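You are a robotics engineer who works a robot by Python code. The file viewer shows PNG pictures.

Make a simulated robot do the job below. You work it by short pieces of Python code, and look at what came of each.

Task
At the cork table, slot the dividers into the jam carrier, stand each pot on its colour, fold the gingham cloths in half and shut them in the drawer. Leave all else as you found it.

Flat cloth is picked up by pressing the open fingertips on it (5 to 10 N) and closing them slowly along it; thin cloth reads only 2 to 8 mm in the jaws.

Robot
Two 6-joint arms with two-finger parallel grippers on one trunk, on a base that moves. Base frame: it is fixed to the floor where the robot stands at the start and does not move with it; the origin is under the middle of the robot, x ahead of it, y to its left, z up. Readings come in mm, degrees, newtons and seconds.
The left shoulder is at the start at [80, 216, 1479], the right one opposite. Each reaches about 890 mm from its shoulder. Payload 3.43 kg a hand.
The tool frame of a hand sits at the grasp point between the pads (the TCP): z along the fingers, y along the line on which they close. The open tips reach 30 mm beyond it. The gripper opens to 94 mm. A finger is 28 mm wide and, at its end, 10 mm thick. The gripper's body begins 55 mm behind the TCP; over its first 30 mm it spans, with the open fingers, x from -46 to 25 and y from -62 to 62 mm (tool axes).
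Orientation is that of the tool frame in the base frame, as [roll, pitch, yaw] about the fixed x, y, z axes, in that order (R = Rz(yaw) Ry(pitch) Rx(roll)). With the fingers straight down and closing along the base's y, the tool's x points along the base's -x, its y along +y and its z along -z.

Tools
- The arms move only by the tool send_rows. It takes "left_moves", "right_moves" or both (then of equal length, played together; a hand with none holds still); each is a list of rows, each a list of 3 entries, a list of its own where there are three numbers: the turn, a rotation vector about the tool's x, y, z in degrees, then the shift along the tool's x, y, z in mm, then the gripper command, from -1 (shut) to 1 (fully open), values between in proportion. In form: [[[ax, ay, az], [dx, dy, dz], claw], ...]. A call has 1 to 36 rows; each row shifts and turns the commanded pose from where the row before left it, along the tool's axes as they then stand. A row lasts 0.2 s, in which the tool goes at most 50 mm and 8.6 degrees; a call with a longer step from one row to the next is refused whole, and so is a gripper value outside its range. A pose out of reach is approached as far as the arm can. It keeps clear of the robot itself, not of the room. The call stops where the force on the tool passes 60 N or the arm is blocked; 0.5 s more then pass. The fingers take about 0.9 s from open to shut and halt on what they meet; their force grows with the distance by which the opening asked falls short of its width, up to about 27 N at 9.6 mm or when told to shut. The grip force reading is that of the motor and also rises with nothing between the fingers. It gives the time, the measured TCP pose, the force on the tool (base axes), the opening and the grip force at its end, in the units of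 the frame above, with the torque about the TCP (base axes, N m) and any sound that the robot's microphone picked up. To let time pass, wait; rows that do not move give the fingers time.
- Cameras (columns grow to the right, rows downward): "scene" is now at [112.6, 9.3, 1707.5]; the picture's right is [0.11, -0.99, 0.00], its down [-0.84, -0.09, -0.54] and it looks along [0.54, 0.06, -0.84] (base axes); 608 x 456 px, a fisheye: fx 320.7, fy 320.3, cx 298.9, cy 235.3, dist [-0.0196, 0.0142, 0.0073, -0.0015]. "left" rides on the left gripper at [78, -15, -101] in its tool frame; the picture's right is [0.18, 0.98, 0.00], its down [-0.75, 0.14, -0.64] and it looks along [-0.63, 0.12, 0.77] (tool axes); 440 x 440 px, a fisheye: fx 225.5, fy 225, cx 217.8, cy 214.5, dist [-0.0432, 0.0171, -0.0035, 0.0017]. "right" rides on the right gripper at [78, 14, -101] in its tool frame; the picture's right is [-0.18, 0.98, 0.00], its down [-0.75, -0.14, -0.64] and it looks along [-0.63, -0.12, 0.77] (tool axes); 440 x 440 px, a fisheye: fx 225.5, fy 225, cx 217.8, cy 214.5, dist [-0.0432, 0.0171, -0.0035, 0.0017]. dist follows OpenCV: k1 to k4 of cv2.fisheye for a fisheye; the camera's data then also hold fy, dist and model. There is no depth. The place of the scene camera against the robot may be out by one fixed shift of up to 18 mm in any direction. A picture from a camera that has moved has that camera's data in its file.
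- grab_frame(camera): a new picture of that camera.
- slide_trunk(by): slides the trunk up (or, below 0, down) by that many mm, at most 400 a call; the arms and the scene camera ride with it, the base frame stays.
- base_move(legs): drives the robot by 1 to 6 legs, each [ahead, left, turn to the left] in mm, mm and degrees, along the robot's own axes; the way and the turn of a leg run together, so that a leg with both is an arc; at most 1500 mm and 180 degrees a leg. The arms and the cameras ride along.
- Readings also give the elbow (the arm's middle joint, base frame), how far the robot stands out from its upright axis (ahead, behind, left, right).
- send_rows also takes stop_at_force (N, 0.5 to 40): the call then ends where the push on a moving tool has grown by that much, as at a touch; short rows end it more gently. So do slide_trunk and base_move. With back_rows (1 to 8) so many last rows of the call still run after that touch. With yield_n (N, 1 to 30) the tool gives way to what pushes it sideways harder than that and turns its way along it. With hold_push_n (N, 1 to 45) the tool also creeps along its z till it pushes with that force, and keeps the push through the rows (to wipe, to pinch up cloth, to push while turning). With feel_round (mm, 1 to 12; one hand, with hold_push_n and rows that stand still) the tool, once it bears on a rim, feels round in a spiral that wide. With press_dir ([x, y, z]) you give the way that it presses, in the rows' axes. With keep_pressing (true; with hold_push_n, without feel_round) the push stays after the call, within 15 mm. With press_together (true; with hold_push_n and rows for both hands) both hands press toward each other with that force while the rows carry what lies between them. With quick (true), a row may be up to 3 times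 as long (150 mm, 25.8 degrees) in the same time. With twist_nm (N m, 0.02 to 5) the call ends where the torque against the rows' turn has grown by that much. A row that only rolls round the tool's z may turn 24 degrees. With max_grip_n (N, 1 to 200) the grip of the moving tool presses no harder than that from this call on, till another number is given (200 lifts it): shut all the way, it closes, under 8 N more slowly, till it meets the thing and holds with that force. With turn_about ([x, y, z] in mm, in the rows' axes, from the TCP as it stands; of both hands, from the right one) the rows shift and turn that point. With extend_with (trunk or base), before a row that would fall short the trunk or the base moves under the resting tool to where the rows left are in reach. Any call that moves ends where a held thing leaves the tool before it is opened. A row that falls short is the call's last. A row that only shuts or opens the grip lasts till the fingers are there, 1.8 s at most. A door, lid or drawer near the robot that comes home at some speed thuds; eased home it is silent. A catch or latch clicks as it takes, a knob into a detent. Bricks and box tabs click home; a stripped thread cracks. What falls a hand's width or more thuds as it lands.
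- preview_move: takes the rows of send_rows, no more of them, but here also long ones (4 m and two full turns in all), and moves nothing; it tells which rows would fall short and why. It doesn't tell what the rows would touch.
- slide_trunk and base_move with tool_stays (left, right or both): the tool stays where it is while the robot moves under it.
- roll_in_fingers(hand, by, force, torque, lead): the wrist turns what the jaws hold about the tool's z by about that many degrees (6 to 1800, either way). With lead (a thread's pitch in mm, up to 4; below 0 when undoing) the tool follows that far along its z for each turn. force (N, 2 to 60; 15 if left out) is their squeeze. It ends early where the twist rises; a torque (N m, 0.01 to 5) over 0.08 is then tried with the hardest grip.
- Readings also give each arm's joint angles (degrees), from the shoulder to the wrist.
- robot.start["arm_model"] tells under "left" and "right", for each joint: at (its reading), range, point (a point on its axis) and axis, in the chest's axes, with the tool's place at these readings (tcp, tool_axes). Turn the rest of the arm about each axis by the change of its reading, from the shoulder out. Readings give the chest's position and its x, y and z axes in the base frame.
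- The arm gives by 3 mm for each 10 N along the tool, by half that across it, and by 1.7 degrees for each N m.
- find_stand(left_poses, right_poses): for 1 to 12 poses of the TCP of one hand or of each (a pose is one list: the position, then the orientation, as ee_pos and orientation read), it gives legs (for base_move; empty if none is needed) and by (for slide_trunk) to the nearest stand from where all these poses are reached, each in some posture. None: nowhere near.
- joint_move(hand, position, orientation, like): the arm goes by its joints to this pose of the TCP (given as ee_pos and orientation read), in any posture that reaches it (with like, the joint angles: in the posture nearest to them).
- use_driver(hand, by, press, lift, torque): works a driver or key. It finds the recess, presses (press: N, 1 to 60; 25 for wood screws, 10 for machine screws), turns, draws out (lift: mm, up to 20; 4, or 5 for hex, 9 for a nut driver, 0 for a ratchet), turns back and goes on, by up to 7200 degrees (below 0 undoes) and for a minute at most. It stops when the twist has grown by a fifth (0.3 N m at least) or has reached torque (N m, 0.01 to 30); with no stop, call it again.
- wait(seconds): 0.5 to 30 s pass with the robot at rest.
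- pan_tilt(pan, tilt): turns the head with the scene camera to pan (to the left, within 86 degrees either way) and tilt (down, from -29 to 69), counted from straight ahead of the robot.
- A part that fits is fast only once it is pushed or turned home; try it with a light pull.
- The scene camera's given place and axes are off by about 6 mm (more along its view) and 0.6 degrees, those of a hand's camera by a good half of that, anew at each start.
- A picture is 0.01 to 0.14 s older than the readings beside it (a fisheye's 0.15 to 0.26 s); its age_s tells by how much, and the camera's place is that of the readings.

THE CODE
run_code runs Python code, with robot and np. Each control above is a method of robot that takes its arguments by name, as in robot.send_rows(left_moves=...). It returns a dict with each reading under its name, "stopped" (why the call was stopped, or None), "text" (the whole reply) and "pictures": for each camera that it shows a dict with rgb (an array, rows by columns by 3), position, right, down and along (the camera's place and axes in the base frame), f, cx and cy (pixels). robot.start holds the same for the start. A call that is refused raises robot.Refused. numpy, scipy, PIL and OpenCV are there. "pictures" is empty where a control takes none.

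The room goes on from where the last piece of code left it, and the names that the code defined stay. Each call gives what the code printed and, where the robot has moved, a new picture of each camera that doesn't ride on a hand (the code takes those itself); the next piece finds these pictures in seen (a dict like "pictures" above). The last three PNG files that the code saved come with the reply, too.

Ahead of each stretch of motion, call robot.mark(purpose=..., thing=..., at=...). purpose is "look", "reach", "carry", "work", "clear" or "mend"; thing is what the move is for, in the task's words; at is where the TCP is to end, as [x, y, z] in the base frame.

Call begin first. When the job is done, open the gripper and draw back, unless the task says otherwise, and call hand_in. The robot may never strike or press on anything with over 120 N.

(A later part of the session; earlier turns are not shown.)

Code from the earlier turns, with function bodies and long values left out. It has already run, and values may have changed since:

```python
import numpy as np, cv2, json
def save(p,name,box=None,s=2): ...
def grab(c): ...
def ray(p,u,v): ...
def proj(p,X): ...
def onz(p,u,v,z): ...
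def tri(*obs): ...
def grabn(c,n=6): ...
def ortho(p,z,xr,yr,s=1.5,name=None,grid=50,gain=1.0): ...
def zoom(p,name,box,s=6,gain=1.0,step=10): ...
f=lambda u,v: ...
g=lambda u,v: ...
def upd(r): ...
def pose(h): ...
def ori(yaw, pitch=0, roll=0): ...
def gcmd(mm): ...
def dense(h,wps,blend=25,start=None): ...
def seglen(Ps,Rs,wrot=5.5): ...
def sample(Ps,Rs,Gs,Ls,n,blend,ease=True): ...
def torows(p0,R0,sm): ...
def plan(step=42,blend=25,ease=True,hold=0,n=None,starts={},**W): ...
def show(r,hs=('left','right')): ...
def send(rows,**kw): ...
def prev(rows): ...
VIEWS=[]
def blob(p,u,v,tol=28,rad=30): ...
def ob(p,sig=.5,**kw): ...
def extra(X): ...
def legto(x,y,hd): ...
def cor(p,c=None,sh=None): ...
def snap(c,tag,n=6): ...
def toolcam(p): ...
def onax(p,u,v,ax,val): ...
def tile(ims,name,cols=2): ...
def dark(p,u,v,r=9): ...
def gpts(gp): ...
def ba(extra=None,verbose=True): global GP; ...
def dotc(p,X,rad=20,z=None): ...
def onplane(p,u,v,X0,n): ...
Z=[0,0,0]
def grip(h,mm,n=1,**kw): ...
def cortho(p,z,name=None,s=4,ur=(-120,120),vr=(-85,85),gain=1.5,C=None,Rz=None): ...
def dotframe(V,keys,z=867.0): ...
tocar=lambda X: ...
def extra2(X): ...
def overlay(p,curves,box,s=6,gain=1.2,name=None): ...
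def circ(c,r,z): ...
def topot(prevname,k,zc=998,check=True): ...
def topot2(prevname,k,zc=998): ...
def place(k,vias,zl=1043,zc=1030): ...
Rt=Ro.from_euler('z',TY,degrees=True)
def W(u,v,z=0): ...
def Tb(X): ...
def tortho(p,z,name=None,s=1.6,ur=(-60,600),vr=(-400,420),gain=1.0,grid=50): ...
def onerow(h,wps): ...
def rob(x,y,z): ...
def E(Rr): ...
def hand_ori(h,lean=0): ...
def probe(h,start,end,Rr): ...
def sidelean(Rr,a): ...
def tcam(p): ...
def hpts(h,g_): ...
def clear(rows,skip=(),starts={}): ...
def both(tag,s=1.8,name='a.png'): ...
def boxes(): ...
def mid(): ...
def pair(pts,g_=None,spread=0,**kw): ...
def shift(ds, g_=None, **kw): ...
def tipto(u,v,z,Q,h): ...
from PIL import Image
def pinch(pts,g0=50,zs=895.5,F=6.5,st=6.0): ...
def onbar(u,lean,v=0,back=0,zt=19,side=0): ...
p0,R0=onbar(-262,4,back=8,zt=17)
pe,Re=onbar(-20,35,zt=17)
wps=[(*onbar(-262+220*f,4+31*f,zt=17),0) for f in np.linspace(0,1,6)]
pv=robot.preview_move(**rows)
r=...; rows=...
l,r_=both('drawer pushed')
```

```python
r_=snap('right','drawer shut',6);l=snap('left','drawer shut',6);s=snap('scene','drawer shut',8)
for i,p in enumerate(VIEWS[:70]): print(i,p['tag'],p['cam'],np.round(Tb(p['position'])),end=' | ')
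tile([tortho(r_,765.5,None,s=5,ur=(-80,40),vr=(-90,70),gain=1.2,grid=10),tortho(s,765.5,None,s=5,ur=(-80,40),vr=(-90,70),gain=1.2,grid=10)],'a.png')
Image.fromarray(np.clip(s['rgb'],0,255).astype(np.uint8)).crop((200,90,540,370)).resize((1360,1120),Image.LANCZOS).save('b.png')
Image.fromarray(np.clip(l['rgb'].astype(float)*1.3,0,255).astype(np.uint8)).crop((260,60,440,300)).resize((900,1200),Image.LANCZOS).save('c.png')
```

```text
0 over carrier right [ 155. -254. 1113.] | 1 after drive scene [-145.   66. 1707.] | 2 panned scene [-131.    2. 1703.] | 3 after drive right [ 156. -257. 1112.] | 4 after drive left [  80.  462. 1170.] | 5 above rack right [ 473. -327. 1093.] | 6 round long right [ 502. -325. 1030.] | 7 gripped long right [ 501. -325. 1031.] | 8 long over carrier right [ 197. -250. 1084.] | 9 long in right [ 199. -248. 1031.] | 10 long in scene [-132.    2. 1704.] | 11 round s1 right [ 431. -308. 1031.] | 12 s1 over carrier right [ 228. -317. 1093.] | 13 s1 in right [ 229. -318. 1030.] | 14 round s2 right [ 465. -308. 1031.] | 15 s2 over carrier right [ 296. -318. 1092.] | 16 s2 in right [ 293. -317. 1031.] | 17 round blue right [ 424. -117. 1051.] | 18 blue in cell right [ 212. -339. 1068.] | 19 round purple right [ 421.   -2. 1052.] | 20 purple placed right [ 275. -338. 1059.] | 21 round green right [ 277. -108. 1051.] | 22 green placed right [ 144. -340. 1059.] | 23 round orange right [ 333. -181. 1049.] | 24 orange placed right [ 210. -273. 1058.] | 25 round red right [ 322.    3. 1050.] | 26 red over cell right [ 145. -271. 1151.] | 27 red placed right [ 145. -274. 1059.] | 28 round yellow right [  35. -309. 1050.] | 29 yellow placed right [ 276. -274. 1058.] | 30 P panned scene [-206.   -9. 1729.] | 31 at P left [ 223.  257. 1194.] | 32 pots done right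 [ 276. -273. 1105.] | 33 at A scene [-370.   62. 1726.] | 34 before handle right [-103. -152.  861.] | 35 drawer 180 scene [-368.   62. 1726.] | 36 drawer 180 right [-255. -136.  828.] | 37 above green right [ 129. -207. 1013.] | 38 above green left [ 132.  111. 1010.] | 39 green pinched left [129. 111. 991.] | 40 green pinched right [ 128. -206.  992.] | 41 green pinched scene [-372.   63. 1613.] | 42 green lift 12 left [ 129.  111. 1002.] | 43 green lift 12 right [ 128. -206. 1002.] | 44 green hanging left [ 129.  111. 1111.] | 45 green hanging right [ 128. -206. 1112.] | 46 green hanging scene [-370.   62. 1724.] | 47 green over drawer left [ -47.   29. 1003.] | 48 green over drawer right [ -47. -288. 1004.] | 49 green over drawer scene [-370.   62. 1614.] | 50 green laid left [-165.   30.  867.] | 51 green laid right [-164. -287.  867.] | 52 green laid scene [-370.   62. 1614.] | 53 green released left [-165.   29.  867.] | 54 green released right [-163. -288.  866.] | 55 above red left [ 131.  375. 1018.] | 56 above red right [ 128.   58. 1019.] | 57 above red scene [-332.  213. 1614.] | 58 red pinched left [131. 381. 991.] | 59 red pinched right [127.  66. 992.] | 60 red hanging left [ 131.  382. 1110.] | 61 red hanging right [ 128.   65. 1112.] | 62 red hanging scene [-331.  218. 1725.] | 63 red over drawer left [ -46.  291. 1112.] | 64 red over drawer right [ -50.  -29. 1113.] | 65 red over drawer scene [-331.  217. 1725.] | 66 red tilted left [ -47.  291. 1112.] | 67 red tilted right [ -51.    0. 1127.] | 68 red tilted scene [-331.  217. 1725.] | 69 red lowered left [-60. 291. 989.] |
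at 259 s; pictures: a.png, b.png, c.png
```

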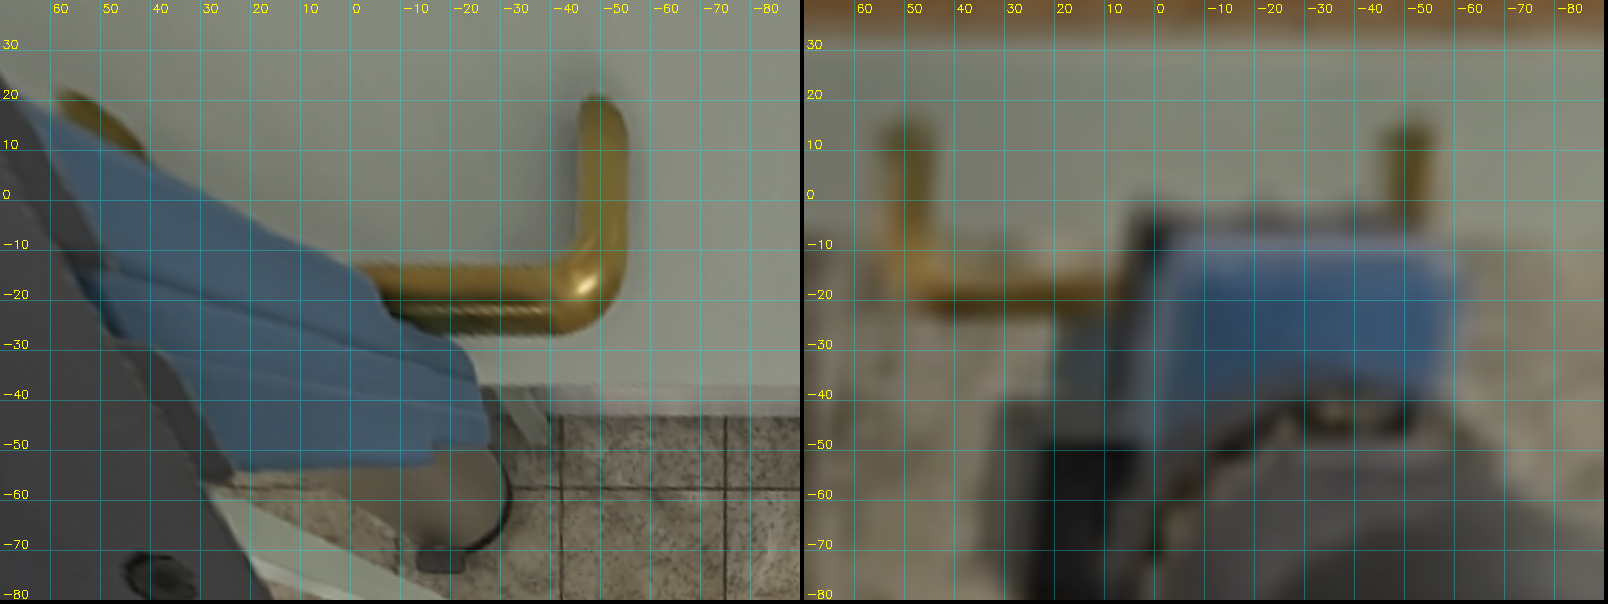

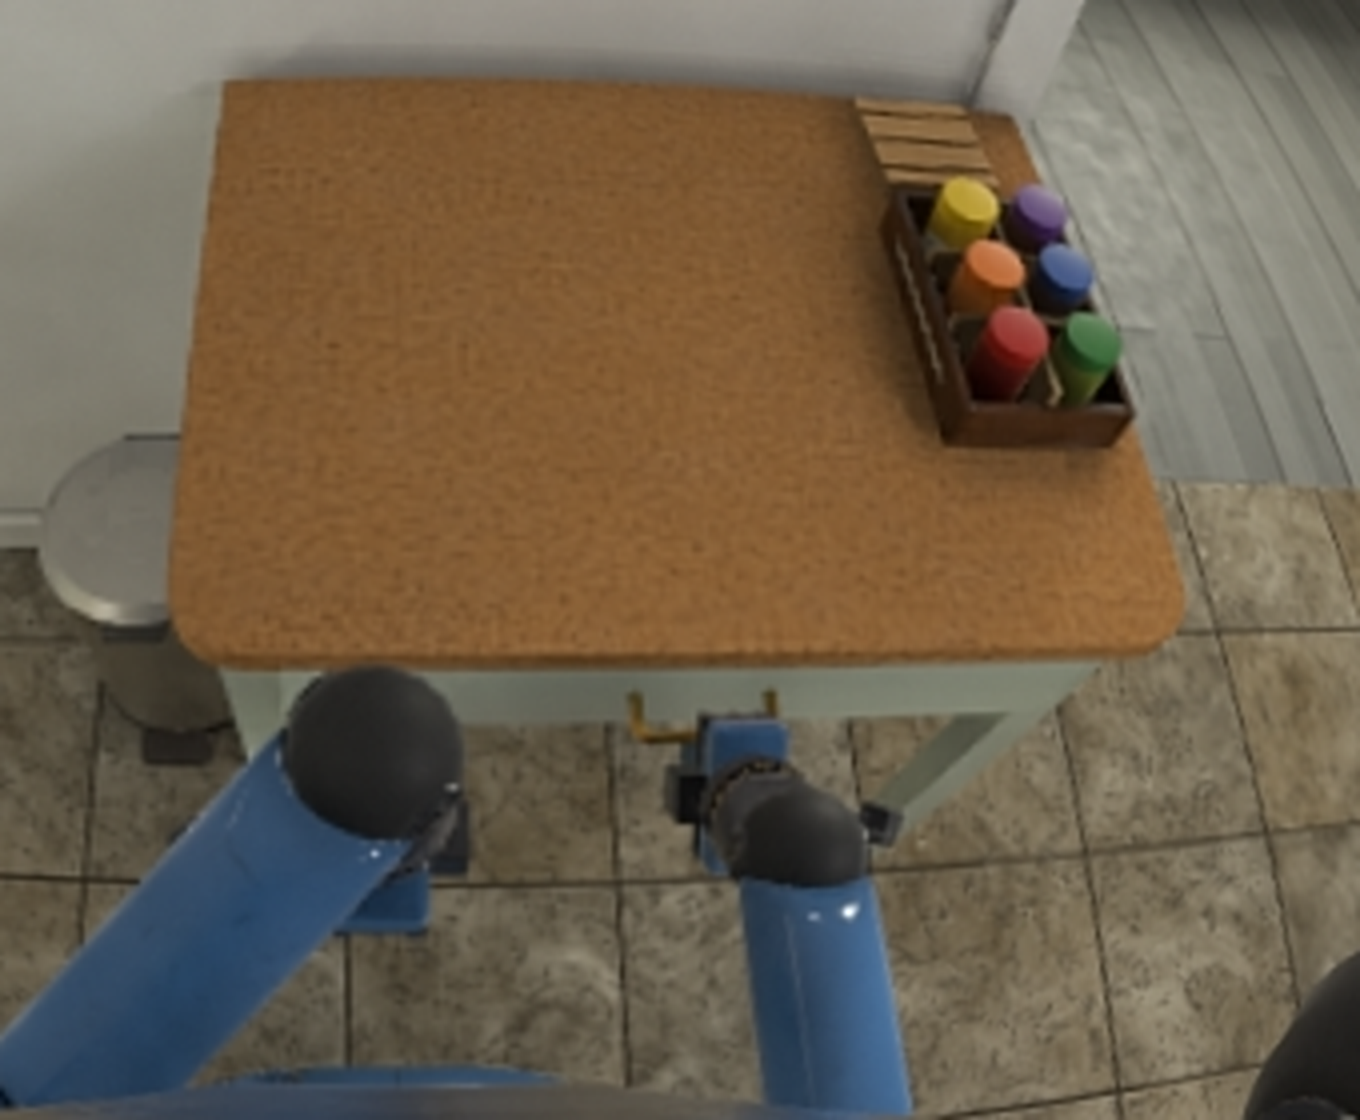

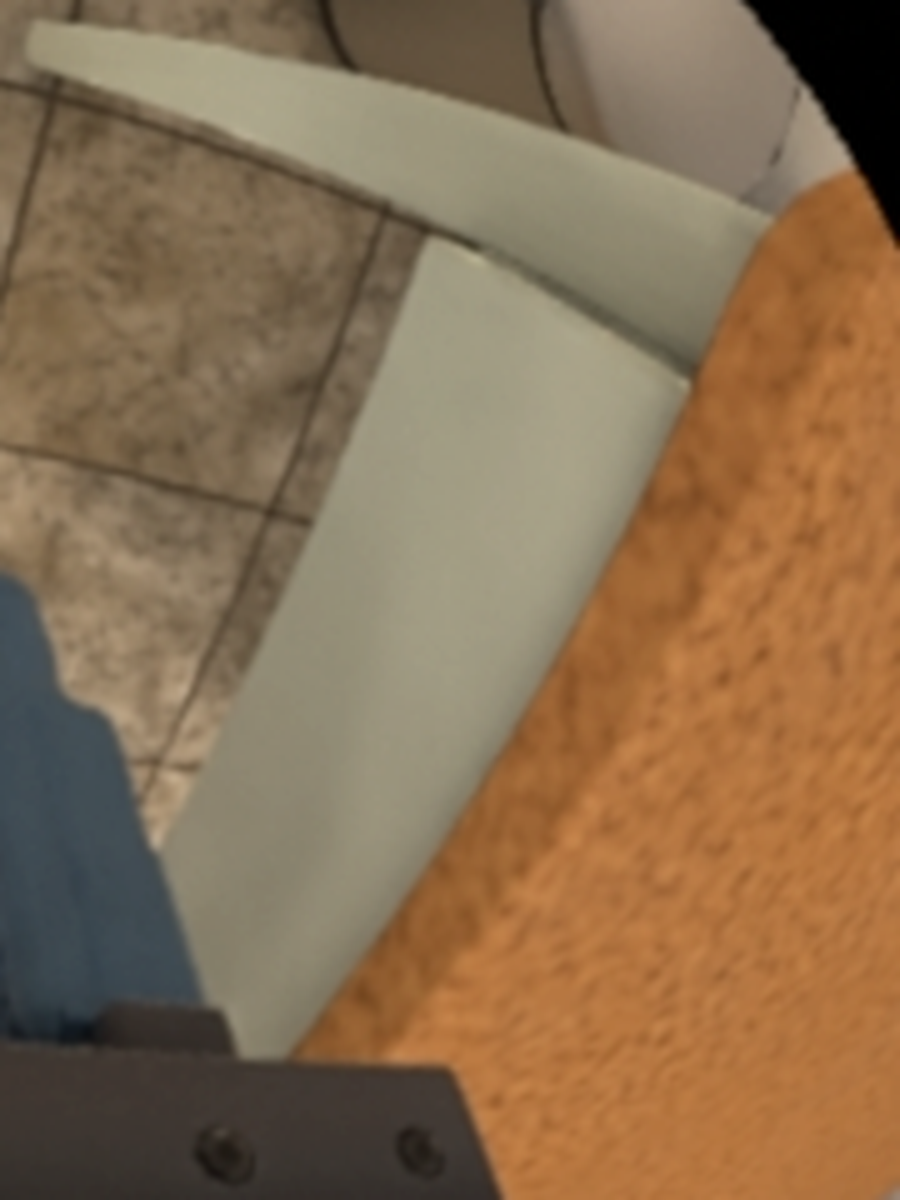

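```python
tile([tortho(VIEWS[34],765.5,None,s=5,ur=(-60,40),vr=(-90,70),gain=1.2,grid=10),tortho(r_,765.5,None,s=5,ur=(-60,40),vr=(-90,70),gain=1.2,grid=10)],'a.png')
robot.mark(purpose='clear',thing='drawer',at=[float(x) for x in W(-165,0,870)])
rows=plan(right=[(W(-85,0,795),hand_ori('right',30),0),(W(-165,0,870),hand_ori('right',12),94)],step=30,blend=20)
n=len(rows['right_moves'])
rows['left_moves']=[[Z,Z,gcmd(33+61*min(1,(i+1)/4))] for i in range(n)]
clear(rows)
pv=robot.preview_move(**rows);assert 'every row is in reach' in pv['text']
r=send(rows)
l,r_=both('final',name='b.png')
s=snap('scene','final',8)
Image.fromarray(np.clip(s['rgb'],0,255).astype(np.uint8)).crop((200,90,540,370)).resize((1360,1120),Image.LANCZOS).save('c.png')
```

```text
right {'front': (32.5, 1), 'boxfront': (32.5, 1), 'top': (33.5, 1), 'floor': (39.8, 1), 'bar': (-0.5, 1), 'postR': (31.6, 1), 'postL': (31.5, 1)}
left {}
right pos [244.5, 176.2, 870.2] ori [-167.4, -0.3, -82.0] F [-0.1, 0.3, 1.2] T [0.02, -0.03, 0.11] gap 93.9 gf 0.0 q [-0.6, -33.9, 0.0, 130.5, -0.4, -84.0, -89.6]
left pos [227.5, 401.5, 892.1] ori [179.9, 0.0, 97.9] F [0.1, -1.0, 0.0] T [0.13, 0.23, 0.03] gap 93.7 gf 0.0 q [-44.9, -9.2, 0.0, 118.2, -0.1, -109.0, -45.1]
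t 260.6 stopped None chest [-54.9, 352.2, 1392.2] base [-56.3, 352.4, 7.9] []
  >> left joints allow a turn about the tool's z of: [120.0, -210.0] | right joints allow a turn about the tool's z of: [260.0, -80.0]
at 261 s; pictures: scene, a.png, b.png, c.png
```

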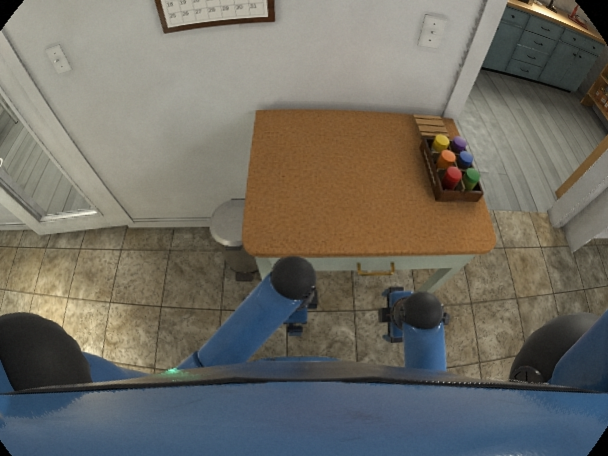

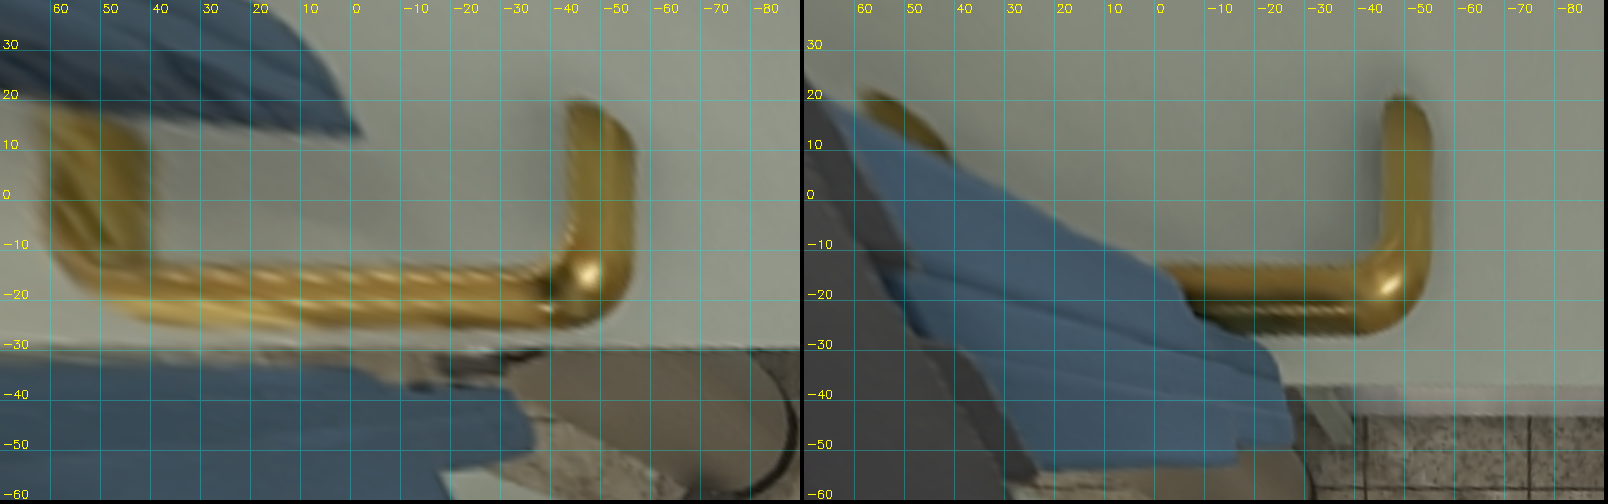

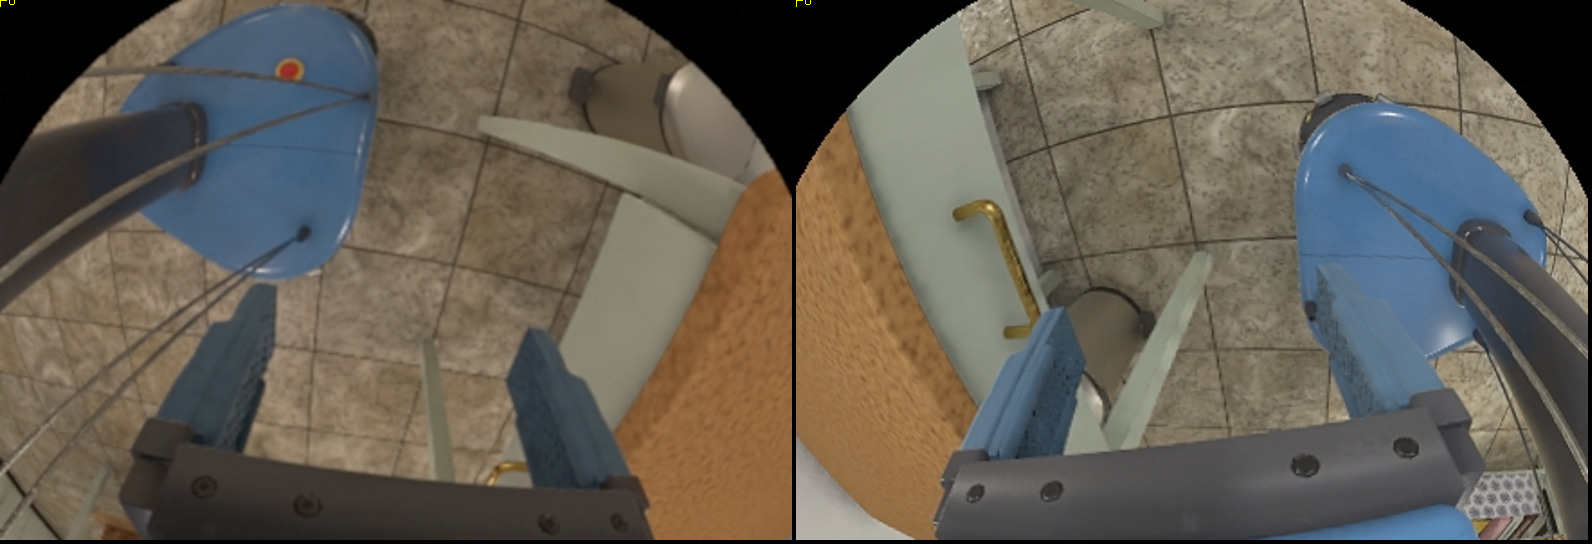

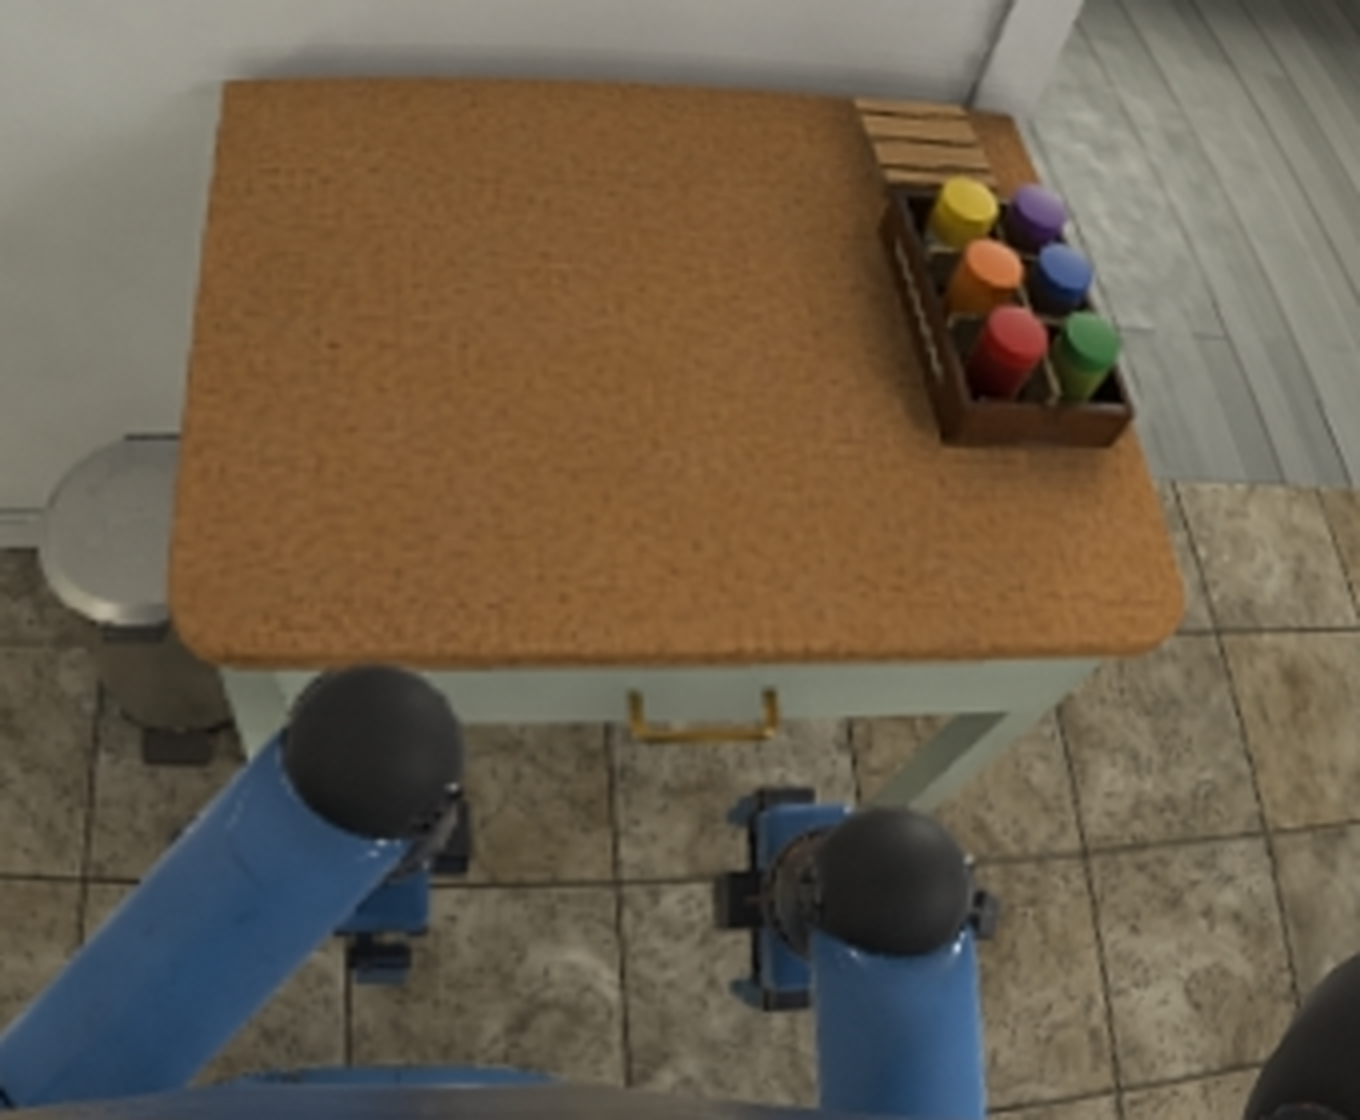

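Request:
hand_in()

```text
Handed in.
```

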